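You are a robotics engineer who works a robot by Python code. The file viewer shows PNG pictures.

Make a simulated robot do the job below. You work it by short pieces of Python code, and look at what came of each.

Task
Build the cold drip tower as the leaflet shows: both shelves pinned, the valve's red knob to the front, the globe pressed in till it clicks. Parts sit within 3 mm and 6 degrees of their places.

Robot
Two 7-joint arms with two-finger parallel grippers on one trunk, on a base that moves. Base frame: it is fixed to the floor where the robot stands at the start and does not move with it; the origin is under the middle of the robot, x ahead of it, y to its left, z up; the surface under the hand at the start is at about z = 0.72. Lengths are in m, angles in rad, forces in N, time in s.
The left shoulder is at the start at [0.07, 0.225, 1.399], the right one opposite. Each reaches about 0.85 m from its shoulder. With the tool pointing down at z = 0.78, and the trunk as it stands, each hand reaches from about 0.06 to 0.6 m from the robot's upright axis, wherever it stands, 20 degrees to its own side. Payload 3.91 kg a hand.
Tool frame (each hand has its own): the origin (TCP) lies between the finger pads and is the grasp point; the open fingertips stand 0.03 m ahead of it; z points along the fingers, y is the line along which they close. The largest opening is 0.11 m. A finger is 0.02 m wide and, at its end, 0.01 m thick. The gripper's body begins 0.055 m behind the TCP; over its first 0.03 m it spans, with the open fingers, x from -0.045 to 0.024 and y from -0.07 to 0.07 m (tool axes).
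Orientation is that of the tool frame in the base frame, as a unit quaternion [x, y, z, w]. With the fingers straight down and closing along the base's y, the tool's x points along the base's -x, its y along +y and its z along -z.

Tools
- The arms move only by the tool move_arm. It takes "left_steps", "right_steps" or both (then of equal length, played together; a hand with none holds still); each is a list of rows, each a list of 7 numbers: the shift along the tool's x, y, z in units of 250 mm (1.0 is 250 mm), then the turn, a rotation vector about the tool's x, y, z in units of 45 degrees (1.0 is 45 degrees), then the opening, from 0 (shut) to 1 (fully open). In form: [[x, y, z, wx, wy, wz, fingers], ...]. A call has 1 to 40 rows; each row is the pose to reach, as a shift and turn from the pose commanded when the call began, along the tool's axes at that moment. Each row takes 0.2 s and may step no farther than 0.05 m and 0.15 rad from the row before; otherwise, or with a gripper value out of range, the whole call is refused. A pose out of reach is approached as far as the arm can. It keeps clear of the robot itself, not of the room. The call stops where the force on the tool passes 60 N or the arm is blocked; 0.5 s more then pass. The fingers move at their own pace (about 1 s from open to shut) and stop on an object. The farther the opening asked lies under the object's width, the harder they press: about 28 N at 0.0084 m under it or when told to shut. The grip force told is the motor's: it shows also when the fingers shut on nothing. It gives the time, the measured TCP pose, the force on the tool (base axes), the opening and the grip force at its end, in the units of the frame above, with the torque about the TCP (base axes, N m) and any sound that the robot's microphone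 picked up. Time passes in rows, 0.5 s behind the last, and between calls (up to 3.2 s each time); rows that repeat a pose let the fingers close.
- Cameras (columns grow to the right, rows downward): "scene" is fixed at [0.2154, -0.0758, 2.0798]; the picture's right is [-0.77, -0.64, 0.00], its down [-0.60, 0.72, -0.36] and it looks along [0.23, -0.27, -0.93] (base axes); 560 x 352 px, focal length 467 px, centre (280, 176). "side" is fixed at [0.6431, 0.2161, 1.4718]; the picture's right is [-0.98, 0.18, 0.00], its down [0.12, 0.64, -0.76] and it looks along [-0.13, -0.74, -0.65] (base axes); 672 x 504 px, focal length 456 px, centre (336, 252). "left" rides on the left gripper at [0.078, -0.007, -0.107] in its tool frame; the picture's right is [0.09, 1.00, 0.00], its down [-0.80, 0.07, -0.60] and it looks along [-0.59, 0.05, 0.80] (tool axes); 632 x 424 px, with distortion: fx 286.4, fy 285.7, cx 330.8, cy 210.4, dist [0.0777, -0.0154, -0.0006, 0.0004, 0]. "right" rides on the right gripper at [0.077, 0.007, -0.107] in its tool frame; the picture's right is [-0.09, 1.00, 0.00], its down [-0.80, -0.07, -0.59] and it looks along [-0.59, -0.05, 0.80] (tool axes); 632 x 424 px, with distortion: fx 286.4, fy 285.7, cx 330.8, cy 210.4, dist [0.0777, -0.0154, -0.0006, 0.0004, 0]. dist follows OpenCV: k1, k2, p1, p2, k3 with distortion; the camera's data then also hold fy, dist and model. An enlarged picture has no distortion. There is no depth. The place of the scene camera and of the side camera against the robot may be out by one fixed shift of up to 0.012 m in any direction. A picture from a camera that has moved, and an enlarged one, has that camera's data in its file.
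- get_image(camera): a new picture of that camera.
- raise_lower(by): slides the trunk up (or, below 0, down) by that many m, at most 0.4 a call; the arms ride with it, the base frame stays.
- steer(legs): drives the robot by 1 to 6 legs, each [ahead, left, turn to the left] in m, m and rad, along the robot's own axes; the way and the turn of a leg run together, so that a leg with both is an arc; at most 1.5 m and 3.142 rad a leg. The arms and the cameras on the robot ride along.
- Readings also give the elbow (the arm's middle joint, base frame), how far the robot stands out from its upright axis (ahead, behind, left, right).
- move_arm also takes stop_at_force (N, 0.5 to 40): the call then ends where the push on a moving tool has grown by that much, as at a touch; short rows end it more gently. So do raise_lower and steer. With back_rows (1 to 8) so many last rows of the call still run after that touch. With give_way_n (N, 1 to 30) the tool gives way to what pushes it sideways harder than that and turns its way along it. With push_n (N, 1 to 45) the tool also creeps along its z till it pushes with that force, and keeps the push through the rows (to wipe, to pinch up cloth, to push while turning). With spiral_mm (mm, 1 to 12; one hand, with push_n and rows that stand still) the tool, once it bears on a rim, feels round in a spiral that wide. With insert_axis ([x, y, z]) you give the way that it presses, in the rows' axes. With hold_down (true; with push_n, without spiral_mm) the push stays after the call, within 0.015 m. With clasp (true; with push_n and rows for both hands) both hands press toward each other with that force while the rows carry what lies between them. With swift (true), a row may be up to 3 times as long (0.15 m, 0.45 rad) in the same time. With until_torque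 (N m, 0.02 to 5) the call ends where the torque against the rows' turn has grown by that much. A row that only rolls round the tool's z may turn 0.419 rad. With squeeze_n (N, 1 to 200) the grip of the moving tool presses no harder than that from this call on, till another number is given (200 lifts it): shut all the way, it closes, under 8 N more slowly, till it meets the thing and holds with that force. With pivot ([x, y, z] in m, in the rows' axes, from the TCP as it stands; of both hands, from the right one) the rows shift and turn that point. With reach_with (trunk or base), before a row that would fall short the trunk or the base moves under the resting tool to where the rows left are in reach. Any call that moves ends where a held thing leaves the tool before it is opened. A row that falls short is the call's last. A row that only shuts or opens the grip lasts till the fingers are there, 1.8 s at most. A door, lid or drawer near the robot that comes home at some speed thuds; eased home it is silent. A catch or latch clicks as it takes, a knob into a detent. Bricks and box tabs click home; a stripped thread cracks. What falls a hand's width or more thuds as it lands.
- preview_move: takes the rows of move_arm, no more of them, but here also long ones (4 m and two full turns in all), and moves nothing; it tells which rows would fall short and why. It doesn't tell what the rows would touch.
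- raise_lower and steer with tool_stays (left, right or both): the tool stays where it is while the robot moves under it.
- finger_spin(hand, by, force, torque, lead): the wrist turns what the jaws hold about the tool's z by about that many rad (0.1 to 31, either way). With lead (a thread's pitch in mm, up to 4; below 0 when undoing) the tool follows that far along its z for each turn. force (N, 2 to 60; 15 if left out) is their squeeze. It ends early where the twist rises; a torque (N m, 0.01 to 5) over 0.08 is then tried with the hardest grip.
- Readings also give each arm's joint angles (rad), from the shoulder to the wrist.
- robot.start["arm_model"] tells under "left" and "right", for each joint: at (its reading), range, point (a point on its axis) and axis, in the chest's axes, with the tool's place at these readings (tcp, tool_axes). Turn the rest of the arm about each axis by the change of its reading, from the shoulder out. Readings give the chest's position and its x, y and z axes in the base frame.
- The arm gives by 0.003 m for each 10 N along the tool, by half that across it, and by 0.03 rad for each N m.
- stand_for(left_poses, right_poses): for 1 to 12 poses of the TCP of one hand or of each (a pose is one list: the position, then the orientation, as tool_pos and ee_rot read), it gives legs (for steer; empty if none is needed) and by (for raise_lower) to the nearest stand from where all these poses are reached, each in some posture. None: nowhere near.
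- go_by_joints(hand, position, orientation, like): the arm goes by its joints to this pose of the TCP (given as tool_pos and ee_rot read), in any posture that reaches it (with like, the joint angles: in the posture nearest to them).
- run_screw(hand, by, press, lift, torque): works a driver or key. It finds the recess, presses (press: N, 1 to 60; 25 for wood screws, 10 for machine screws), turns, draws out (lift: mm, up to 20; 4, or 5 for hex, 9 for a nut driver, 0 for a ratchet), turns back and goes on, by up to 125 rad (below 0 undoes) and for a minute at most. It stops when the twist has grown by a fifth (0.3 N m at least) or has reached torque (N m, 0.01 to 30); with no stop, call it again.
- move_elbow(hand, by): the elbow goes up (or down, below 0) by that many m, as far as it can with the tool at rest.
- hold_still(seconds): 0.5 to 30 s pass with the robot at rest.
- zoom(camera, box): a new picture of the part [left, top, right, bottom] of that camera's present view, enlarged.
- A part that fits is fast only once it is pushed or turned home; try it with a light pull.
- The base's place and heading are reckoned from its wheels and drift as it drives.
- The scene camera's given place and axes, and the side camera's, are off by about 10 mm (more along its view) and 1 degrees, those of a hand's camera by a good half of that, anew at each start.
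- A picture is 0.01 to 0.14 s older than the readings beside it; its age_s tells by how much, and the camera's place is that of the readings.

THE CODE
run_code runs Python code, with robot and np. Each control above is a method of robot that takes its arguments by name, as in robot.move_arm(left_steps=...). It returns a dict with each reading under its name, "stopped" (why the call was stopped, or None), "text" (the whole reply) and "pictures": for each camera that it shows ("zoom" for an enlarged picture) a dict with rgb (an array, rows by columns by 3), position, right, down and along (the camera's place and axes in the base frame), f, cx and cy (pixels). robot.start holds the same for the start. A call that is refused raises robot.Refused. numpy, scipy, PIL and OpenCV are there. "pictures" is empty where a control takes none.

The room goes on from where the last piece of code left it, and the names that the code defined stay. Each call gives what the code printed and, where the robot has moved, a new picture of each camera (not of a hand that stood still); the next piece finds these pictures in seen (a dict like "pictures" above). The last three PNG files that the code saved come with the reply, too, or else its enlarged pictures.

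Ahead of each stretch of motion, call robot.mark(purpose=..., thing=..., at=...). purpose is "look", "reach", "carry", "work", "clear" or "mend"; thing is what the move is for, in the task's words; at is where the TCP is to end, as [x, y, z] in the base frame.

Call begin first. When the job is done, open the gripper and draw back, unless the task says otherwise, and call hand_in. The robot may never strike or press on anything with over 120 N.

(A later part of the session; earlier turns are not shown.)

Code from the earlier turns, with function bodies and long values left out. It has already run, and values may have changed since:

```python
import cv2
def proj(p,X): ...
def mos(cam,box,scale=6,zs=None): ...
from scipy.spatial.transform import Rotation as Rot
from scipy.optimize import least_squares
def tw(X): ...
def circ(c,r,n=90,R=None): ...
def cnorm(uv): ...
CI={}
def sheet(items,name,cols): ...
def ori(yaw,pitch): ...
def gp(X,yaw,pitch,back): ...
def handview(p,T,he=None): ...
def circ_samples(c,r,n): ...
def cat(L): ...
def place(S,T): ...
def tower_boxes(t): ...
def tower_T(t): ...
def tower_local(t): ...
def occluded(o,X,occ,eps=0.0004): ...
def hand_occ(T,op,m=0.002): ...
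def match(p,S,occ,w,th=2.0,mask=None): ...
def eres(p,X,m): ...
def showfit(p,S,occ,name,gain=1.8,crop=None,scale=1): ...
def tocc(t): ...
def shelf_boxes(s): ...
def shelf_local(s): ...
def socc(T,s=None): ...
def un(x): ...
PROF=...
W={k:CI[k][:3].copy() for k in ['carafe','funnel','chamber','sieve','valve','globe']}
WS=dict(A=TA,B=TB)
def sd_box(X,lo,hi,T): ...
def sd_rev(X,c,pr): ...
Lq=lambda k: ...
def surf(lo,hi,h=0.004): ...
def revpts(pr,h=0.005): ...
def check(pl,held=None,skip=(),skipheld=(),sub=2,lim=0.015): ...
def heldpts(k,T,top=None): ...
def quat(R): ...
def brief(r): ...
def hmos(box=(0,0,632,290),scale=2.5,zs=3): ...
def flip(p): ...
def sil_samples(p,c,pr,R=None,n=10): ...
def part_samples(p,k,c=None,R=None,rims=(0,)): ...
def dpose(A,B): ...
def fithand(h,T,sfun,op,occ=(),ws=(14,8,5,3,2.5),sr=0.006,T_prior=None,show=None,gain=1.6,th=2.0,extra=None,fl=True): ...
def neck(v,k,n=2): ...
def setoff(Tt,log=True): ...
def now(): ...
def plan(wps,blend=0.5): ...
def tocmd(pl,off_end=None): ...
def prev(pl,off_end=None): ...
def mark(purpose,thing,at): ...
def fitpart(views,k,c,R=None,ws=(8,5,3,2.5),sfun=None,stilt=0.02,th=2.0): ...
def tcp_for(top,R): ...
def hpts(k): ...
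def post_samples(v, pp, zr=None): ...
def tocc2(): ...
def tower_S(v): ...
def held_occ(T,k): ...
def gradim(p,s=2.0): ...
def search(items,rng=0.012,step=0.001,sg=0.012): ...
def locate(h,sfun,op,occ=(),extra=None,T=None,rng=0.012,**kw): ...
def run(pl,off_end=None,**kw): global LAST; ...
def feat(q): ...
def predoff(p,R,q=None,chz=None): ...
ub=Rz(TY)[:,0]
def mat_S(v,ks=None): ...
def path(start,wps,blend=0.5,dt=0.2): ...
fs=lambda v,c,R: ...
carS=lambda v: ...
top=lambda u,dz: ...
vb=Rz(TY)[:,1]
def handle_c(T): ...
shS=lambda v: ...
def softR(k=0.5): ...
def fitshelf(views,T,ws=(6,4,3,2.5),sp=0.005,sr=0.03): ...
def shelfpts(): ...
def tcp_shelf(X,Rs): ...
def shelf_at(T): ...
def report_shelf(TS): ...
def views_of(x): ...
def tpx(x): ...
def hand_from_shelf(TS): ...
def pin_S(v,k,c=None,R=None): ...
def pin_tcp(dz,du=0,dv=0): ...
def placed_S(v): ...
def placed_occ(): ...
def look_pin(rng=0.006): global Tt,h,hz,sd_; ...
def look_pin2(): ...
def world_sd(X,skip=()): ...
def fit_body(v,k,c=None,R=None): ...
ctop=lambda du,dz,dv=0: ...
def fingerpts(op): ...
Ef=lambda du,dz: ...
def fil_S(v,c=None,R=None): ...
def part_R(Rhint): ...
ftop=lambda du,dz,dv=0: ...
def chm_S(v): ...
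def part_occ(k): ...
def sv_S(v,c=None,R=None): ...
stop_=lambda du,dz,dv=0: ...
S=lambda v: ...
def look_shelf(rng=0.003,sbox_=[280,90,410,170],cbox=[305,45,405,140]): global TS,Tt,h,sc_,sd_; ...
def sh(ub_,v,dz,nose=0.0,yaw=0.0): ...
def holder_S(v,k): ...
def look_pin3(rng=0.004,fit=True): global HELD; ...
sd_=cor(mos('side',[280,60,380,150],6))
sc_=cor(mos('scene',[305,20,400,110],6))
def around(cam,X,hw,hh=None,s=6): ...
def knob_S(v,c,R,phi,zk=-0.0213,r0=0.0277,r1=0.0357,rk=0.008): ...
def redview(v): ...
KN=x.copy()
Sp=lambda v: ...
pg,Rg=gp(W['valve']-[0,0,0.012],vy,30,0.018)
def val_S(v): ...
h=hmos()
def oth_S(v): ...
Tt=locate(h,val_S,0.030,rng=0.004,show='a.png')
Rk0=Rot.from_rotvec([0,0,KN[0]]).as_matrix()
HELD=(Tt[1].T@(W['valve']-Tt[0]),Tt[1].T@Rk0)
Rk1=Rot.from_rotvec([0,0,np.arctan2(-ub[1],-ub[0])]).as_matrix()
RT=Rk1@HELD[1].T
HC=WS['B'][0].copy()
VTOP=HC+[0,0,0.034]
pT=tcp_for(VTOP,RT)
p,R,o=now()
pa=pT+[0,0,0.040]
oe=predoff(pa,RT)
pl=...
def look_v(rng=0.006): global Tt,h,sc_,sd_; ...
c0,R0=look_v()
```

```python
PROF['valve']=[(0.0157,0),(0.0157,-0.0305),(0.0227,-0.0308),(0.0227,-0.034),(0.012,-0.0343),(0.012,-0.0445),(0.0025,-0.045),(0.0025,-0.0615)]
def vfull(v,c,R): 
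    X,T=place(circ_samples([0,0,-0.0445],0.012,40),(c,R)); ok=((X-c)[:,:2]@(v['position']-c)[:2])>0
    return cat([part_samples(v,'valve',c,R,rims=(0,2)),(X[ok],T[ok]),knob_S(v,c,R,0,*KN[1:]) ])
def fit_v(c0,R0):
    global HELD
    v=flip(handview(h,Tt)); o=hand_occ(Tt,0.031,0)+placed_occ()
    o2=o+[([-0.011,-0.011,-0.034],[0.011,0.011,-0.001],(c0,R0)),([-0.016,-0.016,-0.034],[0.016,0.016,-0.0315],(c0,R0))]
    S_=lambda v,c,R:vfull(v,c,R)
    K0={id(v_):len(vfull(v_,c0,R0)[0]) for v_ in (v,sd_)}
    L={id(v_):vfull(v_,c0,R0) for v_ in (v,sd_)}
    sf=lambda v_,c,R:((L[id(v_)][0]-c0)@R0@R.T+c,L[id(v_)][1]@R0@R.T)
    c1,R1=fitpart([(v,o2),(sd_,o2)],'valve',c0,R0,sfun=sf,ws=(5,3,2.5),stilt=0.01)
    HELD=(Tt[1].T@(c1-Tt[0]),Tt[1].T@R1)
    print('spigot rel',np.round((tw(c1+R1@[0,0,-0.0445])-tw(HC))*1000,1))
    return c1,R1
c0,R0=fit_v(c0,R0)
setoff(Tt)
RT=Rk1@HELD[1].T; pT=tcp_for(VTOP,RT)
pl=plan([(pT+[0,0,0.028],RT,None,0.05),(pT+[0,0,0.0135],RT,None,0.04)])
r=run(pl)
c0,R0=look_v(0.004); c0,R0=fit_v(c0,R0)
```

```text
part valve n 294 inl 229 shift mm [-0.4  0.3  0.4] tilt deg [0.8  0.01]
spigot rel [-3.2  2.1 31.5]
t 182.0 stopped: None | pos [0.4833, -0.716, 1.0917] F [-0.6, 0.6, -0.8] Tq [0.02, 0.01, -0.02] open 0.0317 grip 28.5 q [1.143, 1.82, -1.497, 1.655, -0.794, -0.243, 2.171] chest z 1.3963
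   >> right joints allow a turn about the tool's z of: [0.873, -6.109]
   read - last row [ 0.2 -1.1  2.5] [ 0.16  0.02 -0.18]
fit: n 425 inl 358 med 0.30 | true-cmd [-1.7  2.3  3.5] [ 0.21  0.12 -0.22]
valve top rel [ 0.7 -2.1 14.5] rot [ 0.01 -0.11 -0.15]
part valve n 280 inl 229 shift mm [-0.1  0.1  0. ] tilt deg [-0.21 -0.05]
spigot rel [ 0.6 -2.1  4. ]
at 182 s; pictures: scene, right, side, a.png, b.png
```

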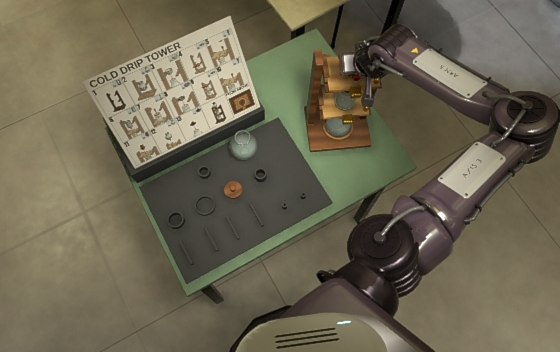

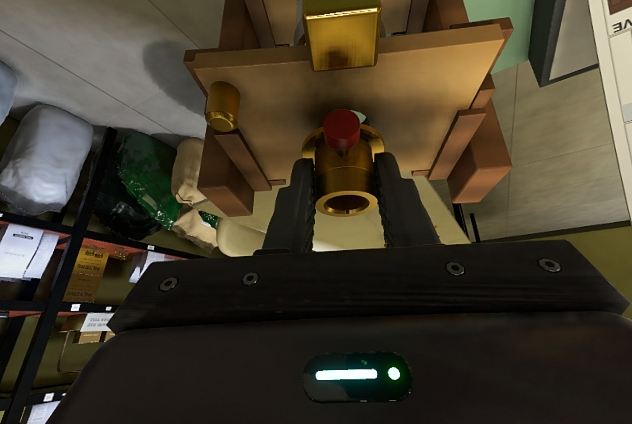

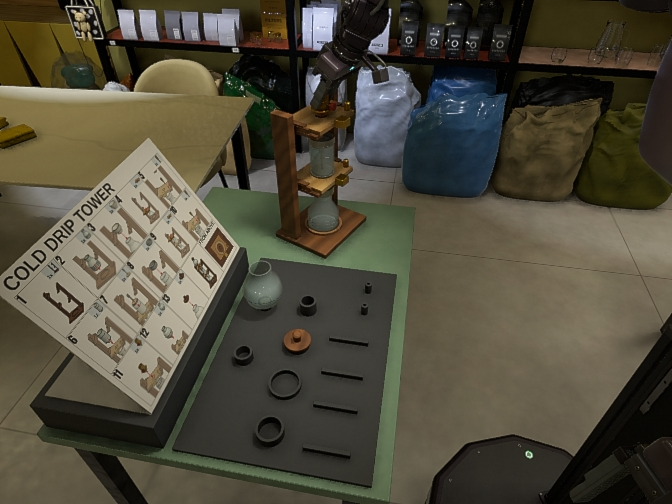

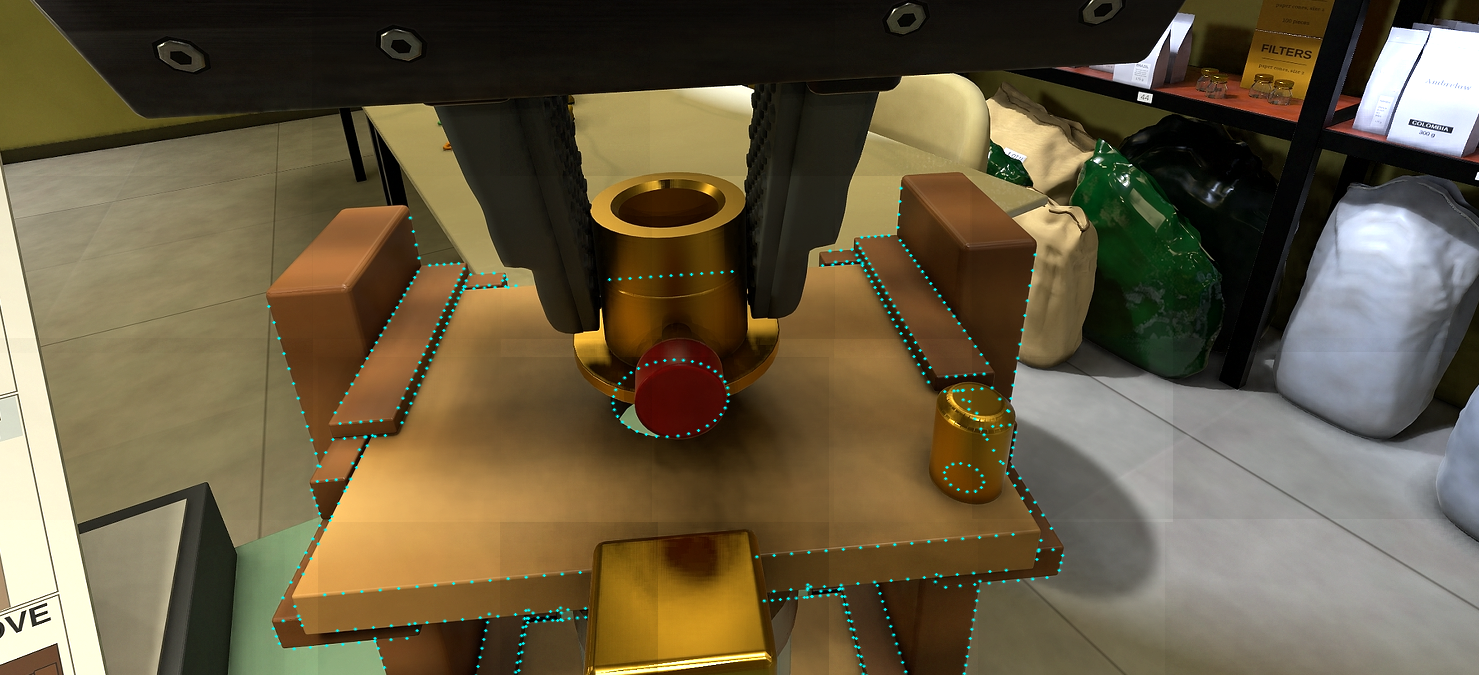

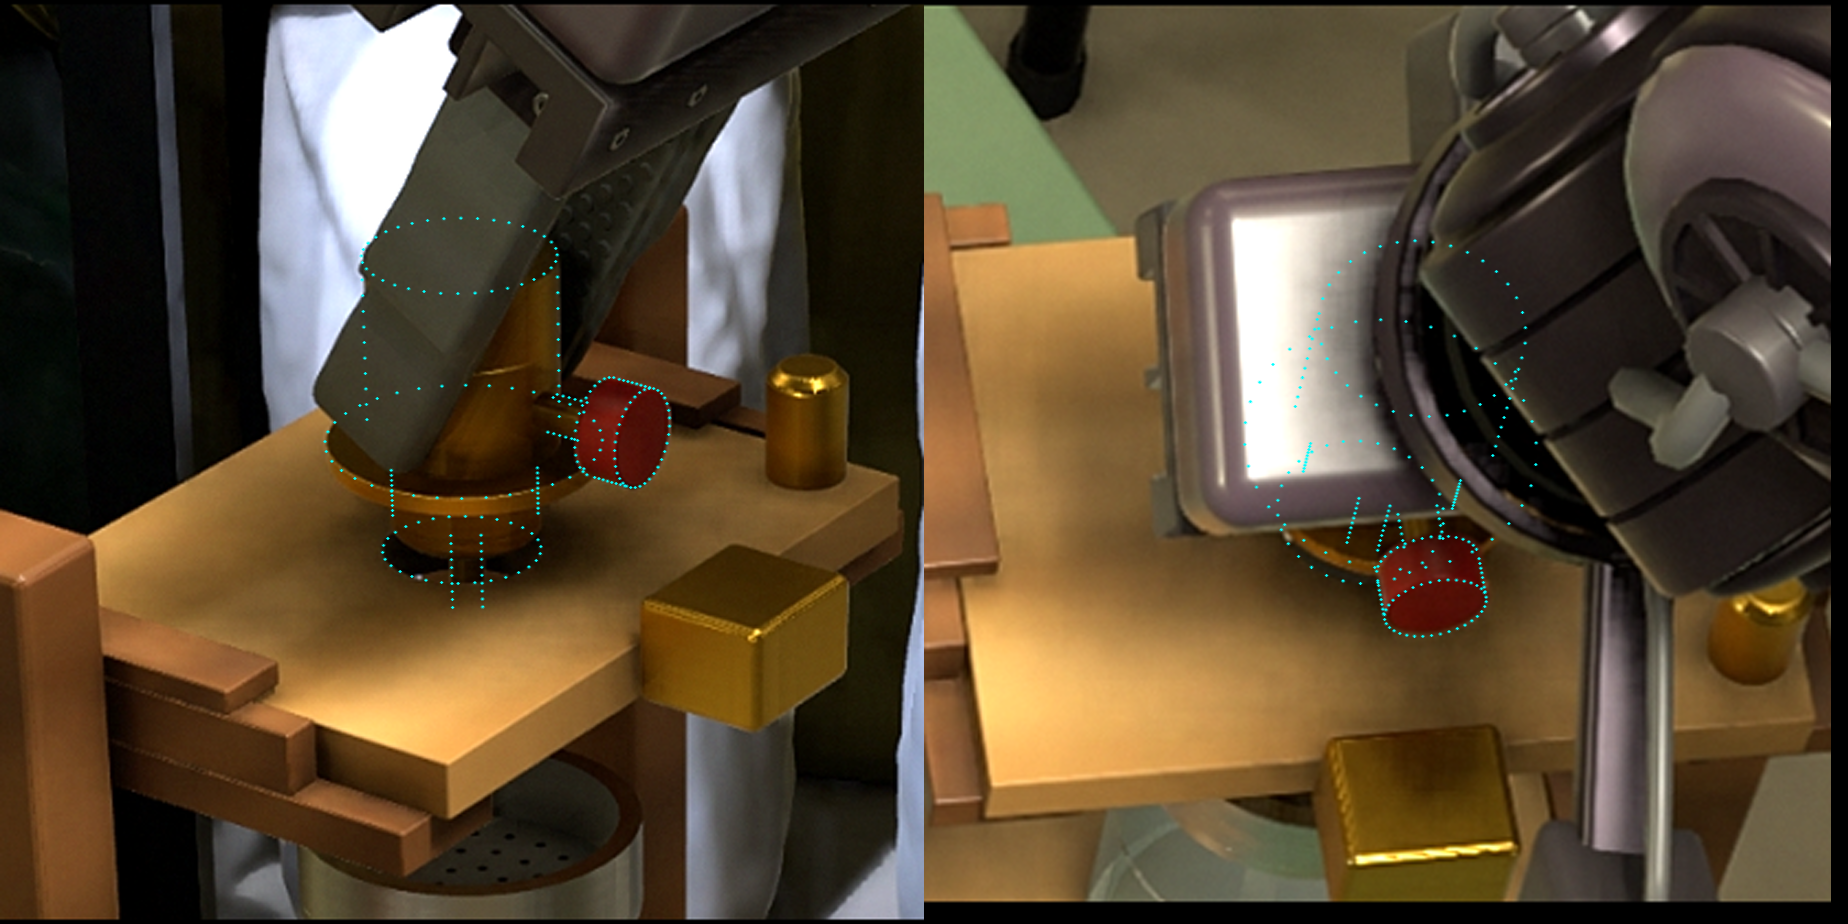

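```python
setoff(Tt)
p,R,o=now()
p1=p-0.0002*ub+0.0016*vb-[0,0,0.001]
pl=[(p1,R,0.0)]+[(p1-[0,0,d],R,0.0) for d in np.linspace(0.002,0.0155,6)]
r=run(pl,stop_at_force=4)
c0,R0=look_v(0.004)
```

```text
t 183.2 stopped: stopped in row 4 (right hand): the force on the tool changed by as much as was asked; the commanded pose now lies on the row's line, as far along as the tool got | pos [0.4859, -0.7145, 1.089] F [0.4, -0.5, -0.9] Tq [0.02, -0.02, 0.01] open 0.0317 grip 28.0 q [1.14, 1.813, -1.499, 1.651, -0.789, -0.246, 2.175] chest z 1.3963
   >> right joints allow a turn about the tool's z of: [0.873, -6.109]
   >> stopped in row 4 (right hand): the force on the tool changed by as much as was asked; the commanded pose now lies on the row's line, as far along as the tool got
   read - last row [ 1.8 -0.9 16.3] [ 0.09 -0.07 -0.07]
fit: n 437 inl 375 med 0.27 | true-cmd [-0.7  2.4  2. ] [ 0.2   0.12 -0.24]
valve top rel [ 1.   0.3 12. ] rot [ 0.14  0.09 -0.16]
at 183 s; pictures: scene, side, a.png, b.png
```

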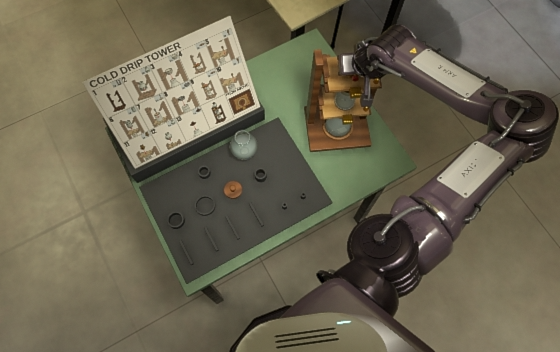

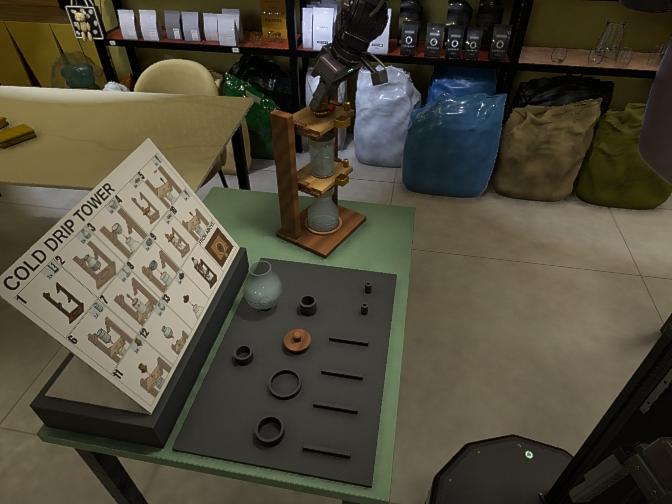

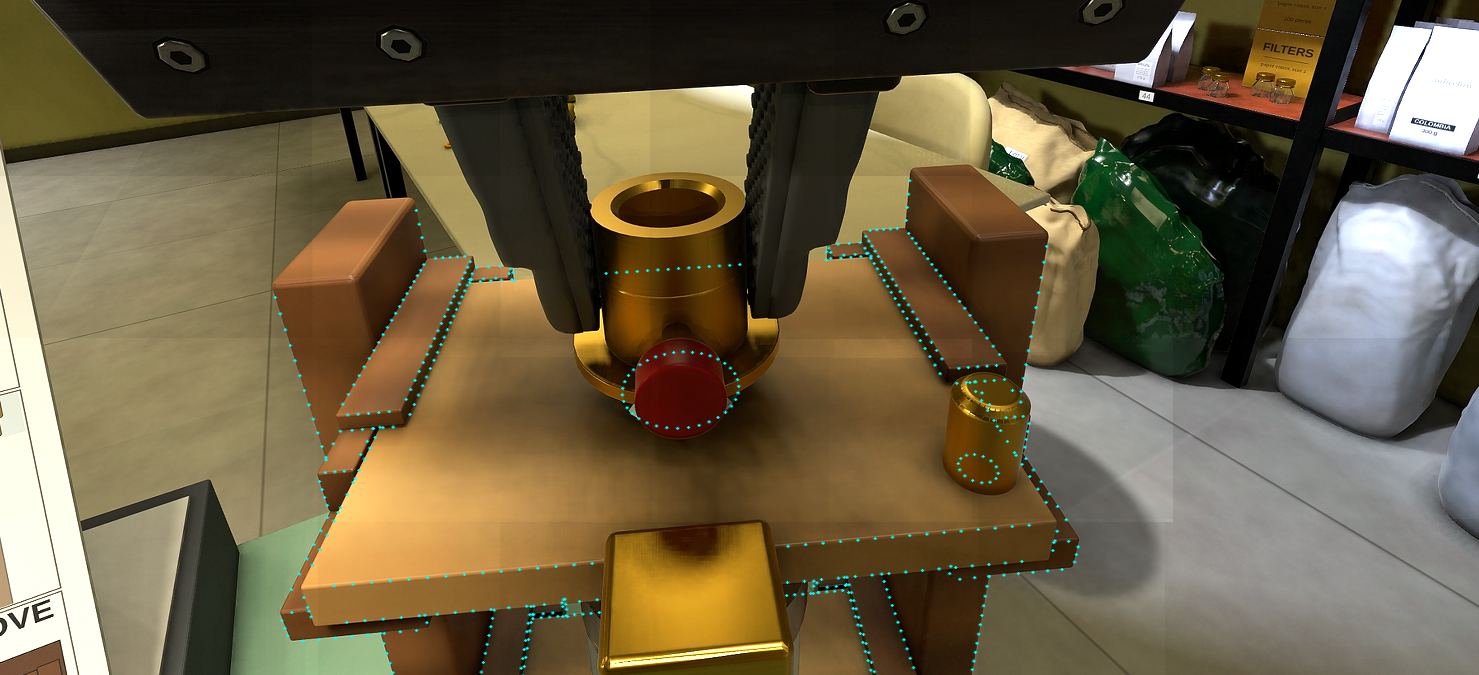

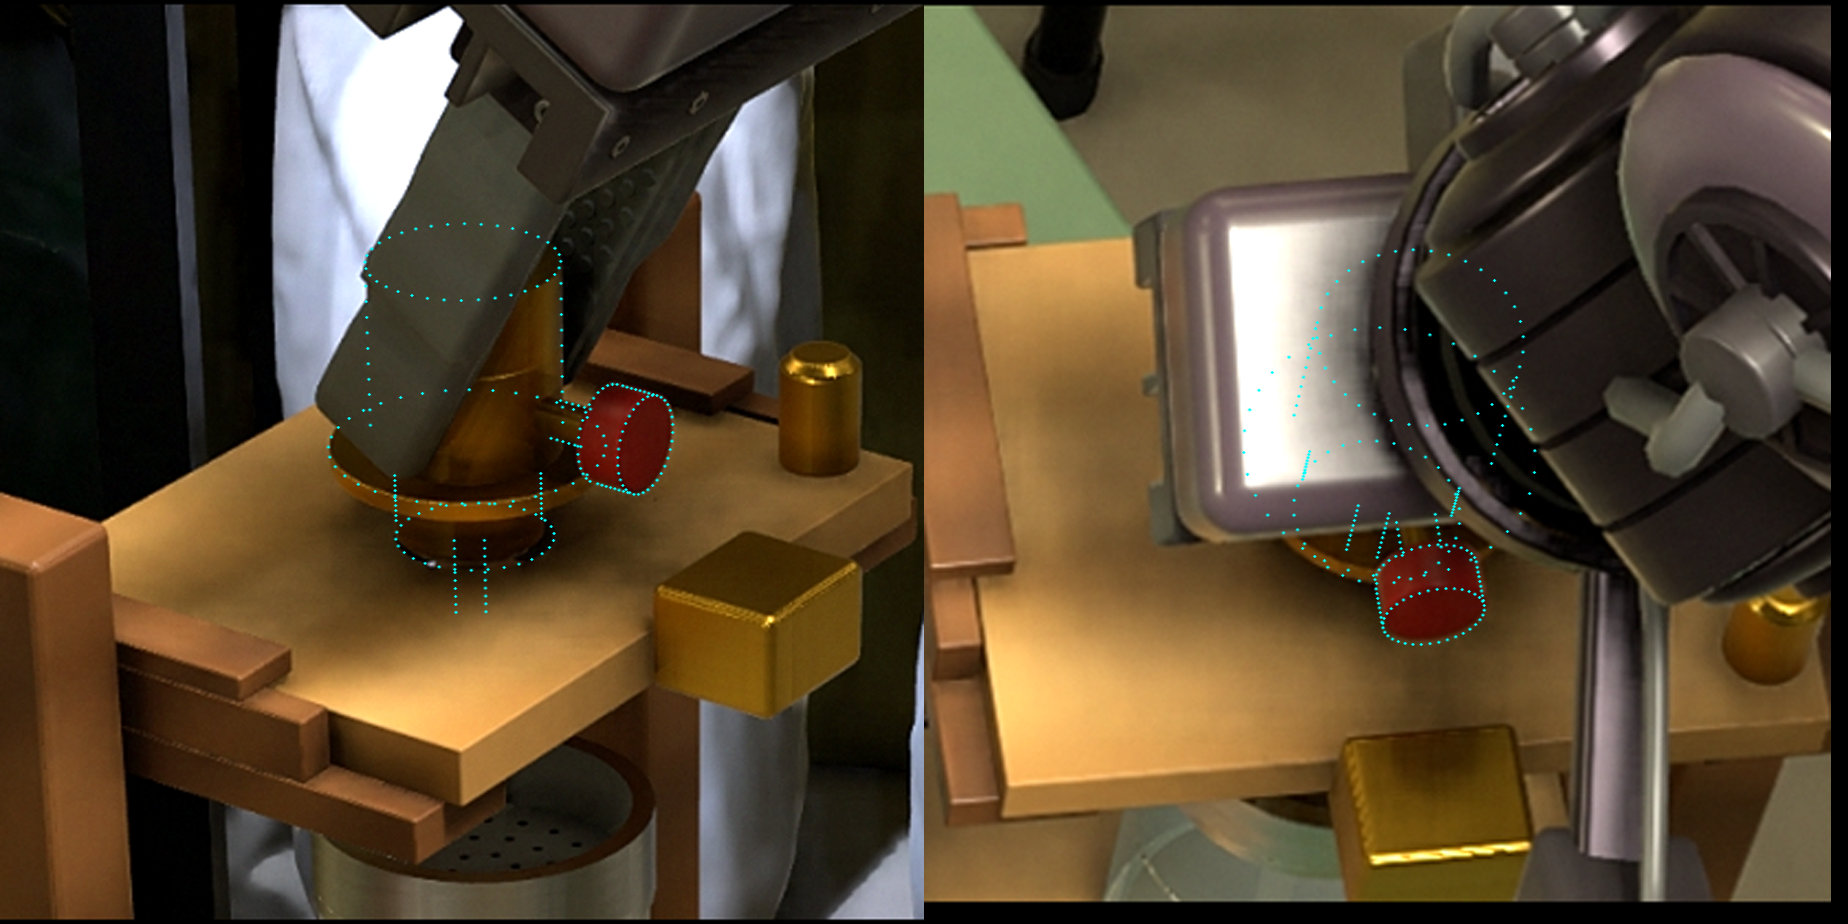

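```python
setoff(Tt,log=False)
p,R,o=now()
p1=p-0.0009*ub-0.0002*vb
pl=[(p1,R,0.0)]+[(p1-[0,0,d],R,0.0) for d in np.linspace(0.001,0.015,7)]
r=run(pl,stop_at_force=4)
c0,R0=look_v(0.004)
```

```text
t 185.5 stopped: stopped in row 8 (right hand): the force on the tool changed by as much as was asked; the commanded pose now lies on the row's line, as far along as the tool got | pos [0.4846, -0.7144, 1.0781] F [-0.9, 0.7, -1.6] Tq [0.0, 0.02, 0.01] open 0.0317 grip 27.8 q [1.122, 1.801, -1.522, 1.644, -0.75, -0.25, 2.178] chest z 1.3963
   >> right joints allow a turn about the tool's z of: [0.873, -6.109]
   >> stopped in row 8 (right hand): the force on the tool changed by as much as was asked; the commanded pose now lies on the row's line, as far along as the tool got
   read - last row [ 1.3 -1.3  4.9] [ 0.16  0.02 -0.18]
fit: n 481 inl 399 med 0.44 | true-cmd [-0.8  2.8  0.1] [ 0.27  0.19 -0.29]
valve top rel [-0.3  0.3  0. ] rot [ 0.14 -0.01 -0.21]
at 185 s; pictures: scene, right, side, a.png, b.png
```

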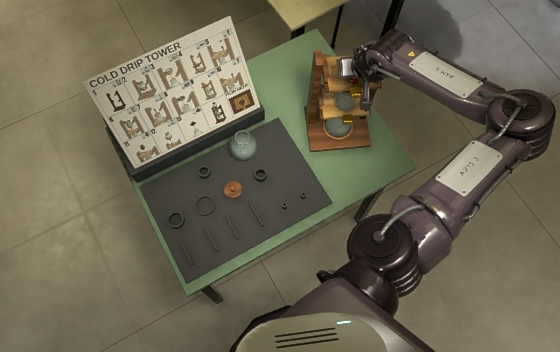

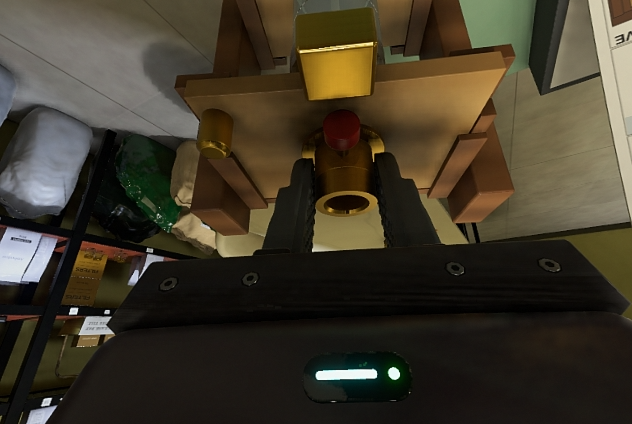

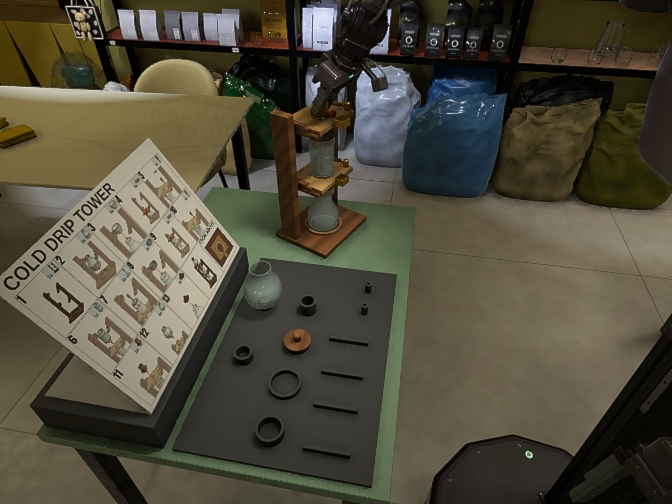

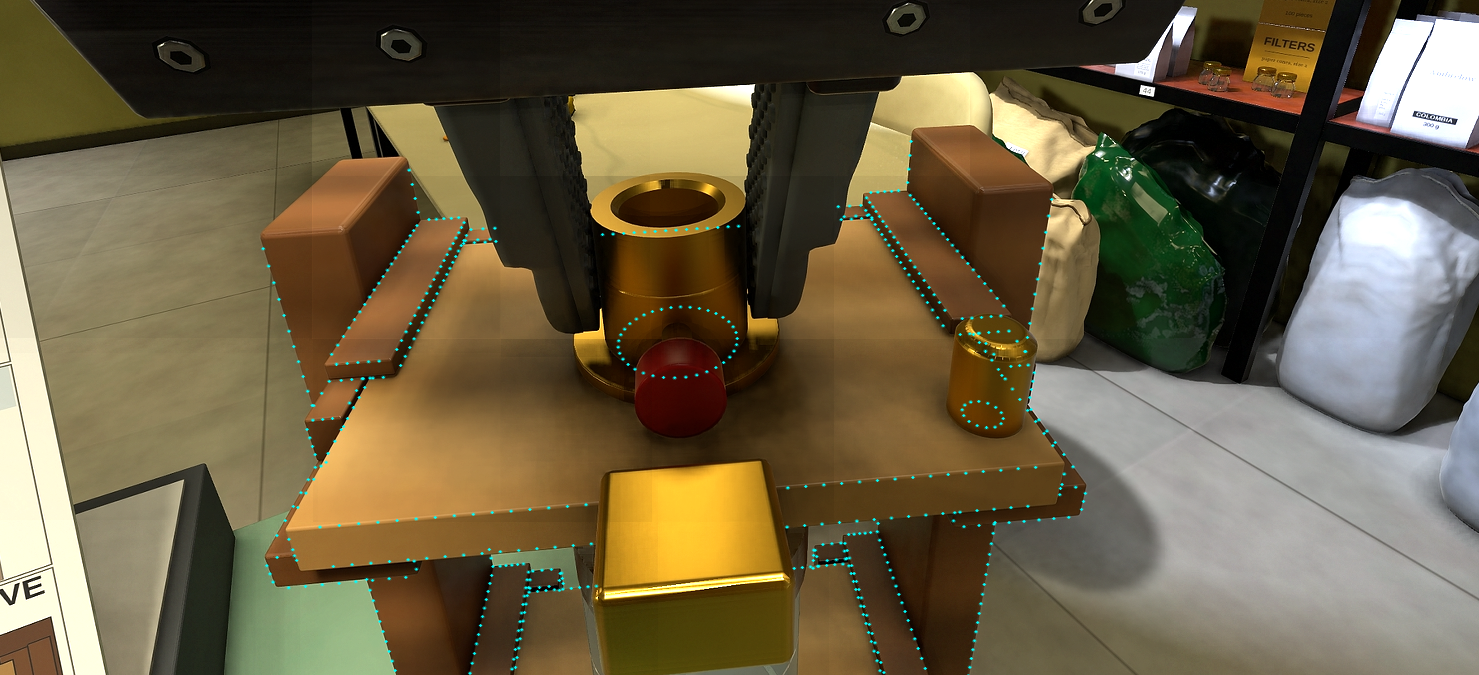

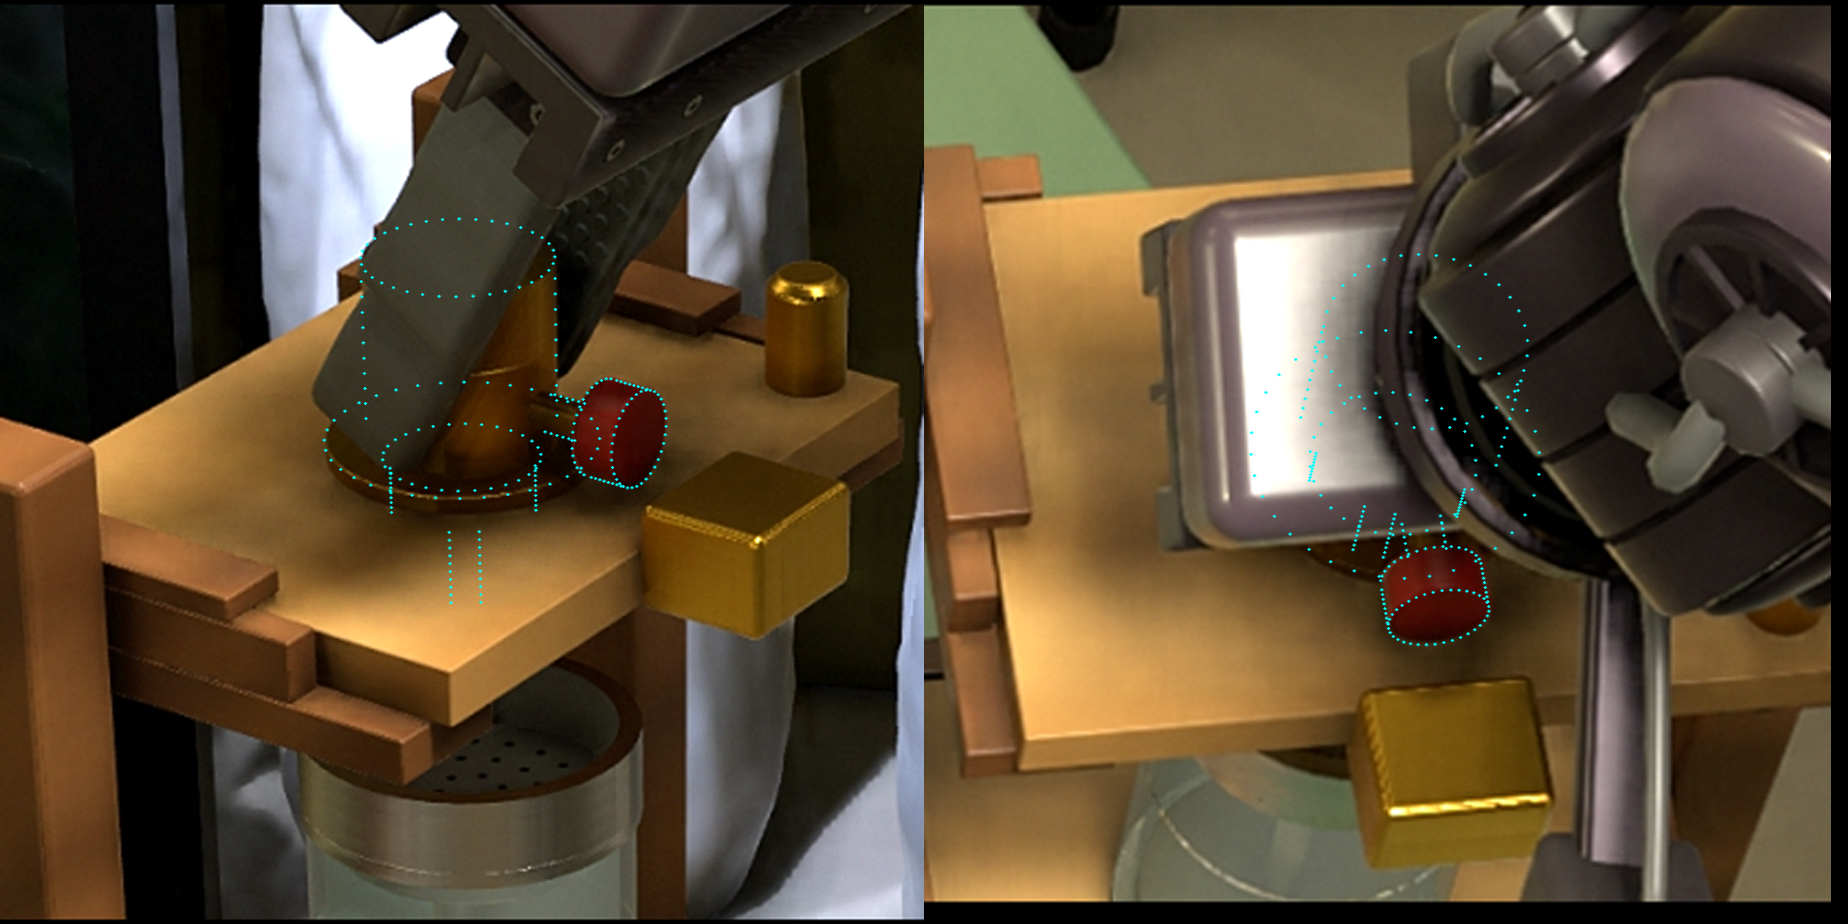

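```python
setoff(Tt,log=False)
W['valve']=c0.copy(); RV=R0.copy()
PROF['valve']=[(0.0157,0),(0.0157,-0.0305),(0.0227,-0.0308),(0.0227,-0.034),(0.0123,-0.0343),(0.0123,-0.046),(0.0025,-0.0465),(0.0025,-0.0615)]
sg=around('side',W['globe']-[0,0,0.055],36); cg=around('scene',W['globe']-[0,0,0.055],24)
Sp=lambda v:part_samples(v,'globe',rims=(0,))
sheet([showfit(sg,Sp(sg),[],None,gain=1.7,scale=2.2),showfit(cg,Sp(cg),[],None,gain=1.4,scale=3.2)],'a.png',2)
lf=mos('side',[120,280,215,410],6); lf2=mos('scene',[150,120,215,160],6)
sheet([cv2.resize(lf['rgb'],None,fx=1.3,fy=1.3,interpolation=cv2.INTER_CUBIC),cv2.resize(lf2['rgb'],None,fx=3,fy=3,interpolation=cv2.INTER_CUBIC)],'b.png',2)
```

```text
at 185 s; pictures: a.png
```

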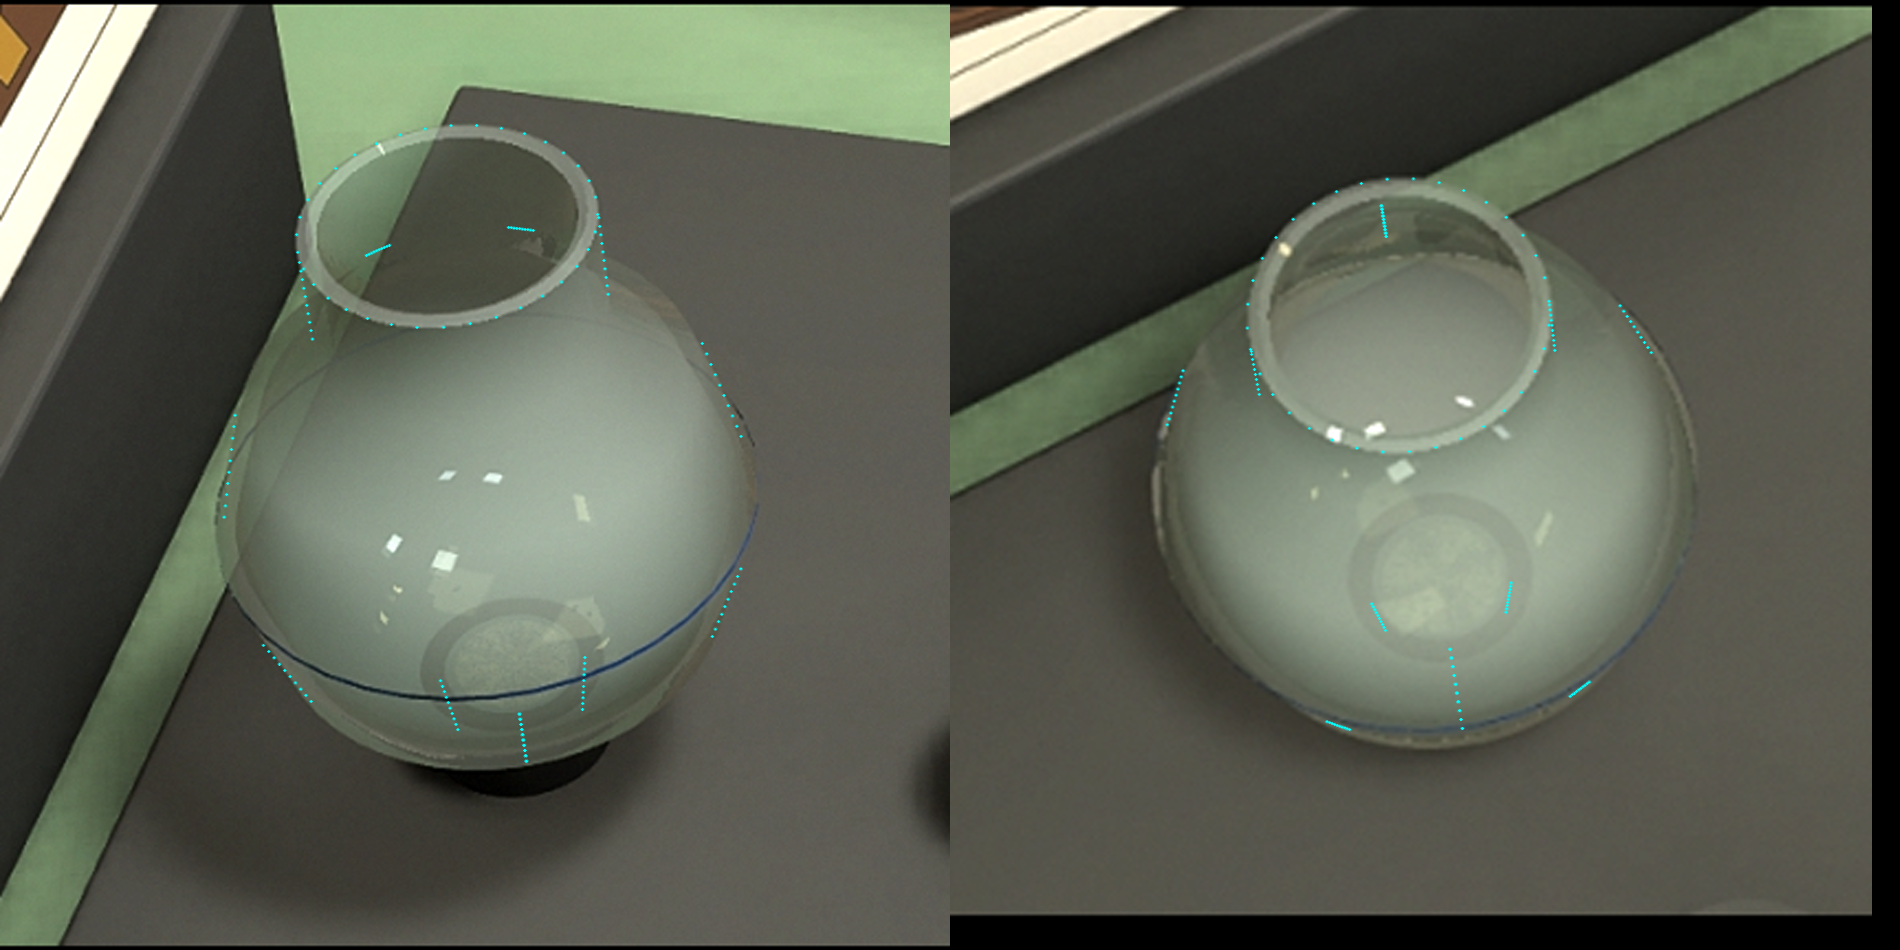

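```python
def blueview(v):
    im=v['rgb'].astype(float); m=np.clip(128+3*(im[...,2]-im[...,1]),0,255); return m
# blue line points from the side view
b=blueview(sg); b=cv2.GaussianBlur(b,(0,0),0.8)
def fit_blue(views,c,r,z0,w=8):
    x=np.array([c[0],c[1],z0,r])
    for w_ in (w,4,3):
        E=[]
        for v_ in views:
            B=cv2.GaussianBlur(blueview(v_).astype(np.float32),(0,0),1.0); X=circ(x[:3],x[3]); uv=proj(v_,X); n=cnorm(uv)
            d=v_['position']-x[:3]; front=((X-x[:3])[:,:2]@d[:2])/np.linalg.norm(d[:2])/x[3]>0.15
            t=np.linspace(-w_,w_,int(8*w_)+1); Pp=uv[:,None]+t[None,:,None]*n[:,None]
            I=cv2.remap(B,(Pp[...,0]-0.5).astype(np.float32),(Pp[...,1]-0.5).astype(np.float32),cv2.INTER_LINEAR)
            k=I.argmax(1); ok=front&(I.max(1)-np.median(I,1)>8); E.append((v_,uv+t[k][:,None]*n,n,ok))
        f=lambda y:np.concatenate([((proj(v_,circ(y[:3],y[3]))-e)*n).sum(1)[ok] for v_,e,n,ok in E]+[(y[:2]-c[:2])/0.001])
        s=least_squares(f,x,loss='cauchy',x_scale=0.001); x=s.x
    return x,len(s.fun),np.median(np.abs(s.fun))
print(fit_blue([sg,cg],W['globe'],0.0425,W['globe'][2]-0.063,12))
p,R,o=now()
pc=p-0.04*R[:,2]
plc=[(p,R,0.046)]*2+path((p,R,0.046),[(pc,None,None,0.12)])
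check(plc,lim=0.02)
gy,gpit=-28,27
pg,Rg=gp(W['globe']-[0,0,0.0075],gy,gpit,0.022)
ppre=pg-0.036*Rg[:,2]
oe=predoff(ppre,Rg)
pl=path((pc,R,0.046),[(pc+np.array([0.02,0.11,0.01]),ori(-40,30),0.066,0.22),(ppre-0.05*Rg[:,2],Rg,0.066,0.22),(ppre,Rg,0.066,0.12)])
check(pl,lim=0.05); prev(plc+pl,oe)
check(path((ppre,Rg,0.066),[(pg,None,None,0.08)]),lim=0.04)
check([(pg,Rg,0.0452)]*2,lim=0.04)
```

```text
(array([ 0.6588, -0.4665,  0.7868,  0.0428]), 49, np.float64(0.22367627008567514))
7 rows; finger-valve 3.1@0.5 | finger-shelfB 6.3@0.5 | finger-pin2 19.2@0.5
predicted offset [-3.5 -1.3  5.7] +- [0.8 0.8 0.8] q [ 0.88  0.98 -1.49  1.33 -0.59 -0.53  2.17]
14 rows; finger-valve 16.2@0 | finger-globe 21.0@13 | finger-pin2 33.9@0 | finger-shelfB 38.1@0.5 | finger-tower 45.0@4.5
every row is in reach
5 rows; finger-globe 8.8@4
2 rows; finger-globe 0.0@0
at 185 s; pictures: scene, side
```

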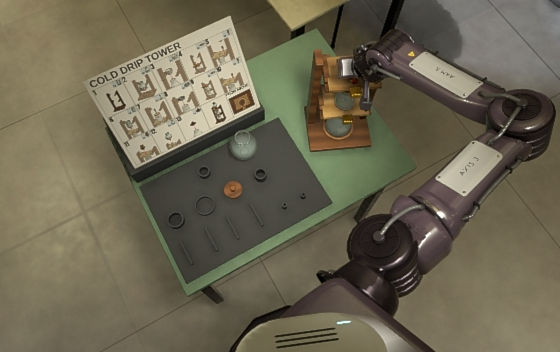

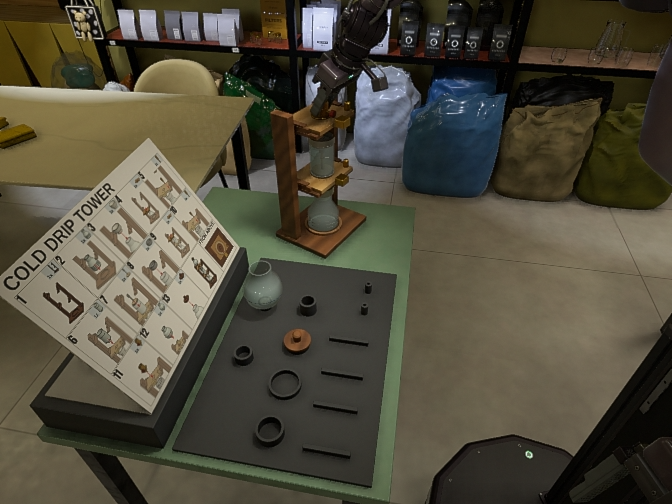

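```python
pc=p-0.046*R[:,2]
plc=[(p,R,0.046)]*3+path((p,R,0.046),[(pc,None,None,0.12)])
mark('clear','valve',pc)
r=run(plc)
h=hmos()
Tt=locate(h,placed_S,0.046,occ=placed_occ()+[([-0.016,-0.016,-0.034],[0.036,0.016,0],(W['valve'],RV))],rng=0.004,show='a.png')
sd_=around('side',W['valve']-[0,0,0.02],30); v=flip(handview(h,Tt))
def vplaced(v,c,R): return cat([sil_samples(v,c,PROF['valve'][:2],R),place(circ_samples([0,0,0],0.0157,40),(c,R)),place(circ_samples([0,0,0],0.0117,30),(c,R)),place(circ_samples([0,0,-0.0308],0.0227,40),(c,R))])
o2=hand_occ(Tt,0.046,0)+[([-0.011,-0.011,-0.034],[0.011,0.011,-0.002],(W['valve'],RV))]
c1,R1=fitpart([(v,o2),(sd_,o2)],'valve',W['valve'],RV,sfun=vplaced,ws=(5,3,2.5),stilt=0.01)
print(tw(c1),tw(VTOP))
Sp=lambda v:cat([vplaced(v,c1,R1),knob_S(v,c1,Rk1,0,*KN[1:])])
sheet([showfit(sd_,Sp(sd_),[],None,gain=1.6,scale=2.5),showfit(v,Sp(v),[],None,gain=1.3,scale=3,crop=[520,250,820,550])],'b.png',2)
```

```text
t 187.8 stopped: None | pos [0.4678, -0.6976, 1.1173] F [0.2, 0.0, 0.0] Tq [-0.01, -0.05, 0.01] open 0.0465 grip 0.1 q [1.148, 1.902, -1.443, 1.773, -0.862, -0.257, 2.21] chest z 1.3963
   >> right joints allow a turn about the tool's z of: [0.873, -5.934]
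   read - last row [ 0.6 -1.  -0.6] [ 0.25  0.02 -0.01]
fit: n 413 inl 371 med 0.26 | true-cmd [-0.6  2.  -0.8] [ 0.29  0.2  -0.28]
part valve n 200 inl 166 shift mm [-0.3  0.4 -0.1] tilt deg [0.06 0.04]
[0.04   0.0003 1.0747] [ 0.0407 -0.      1.0749]
at 188 s; pictures: scene, right, side, a.png, b.png
```

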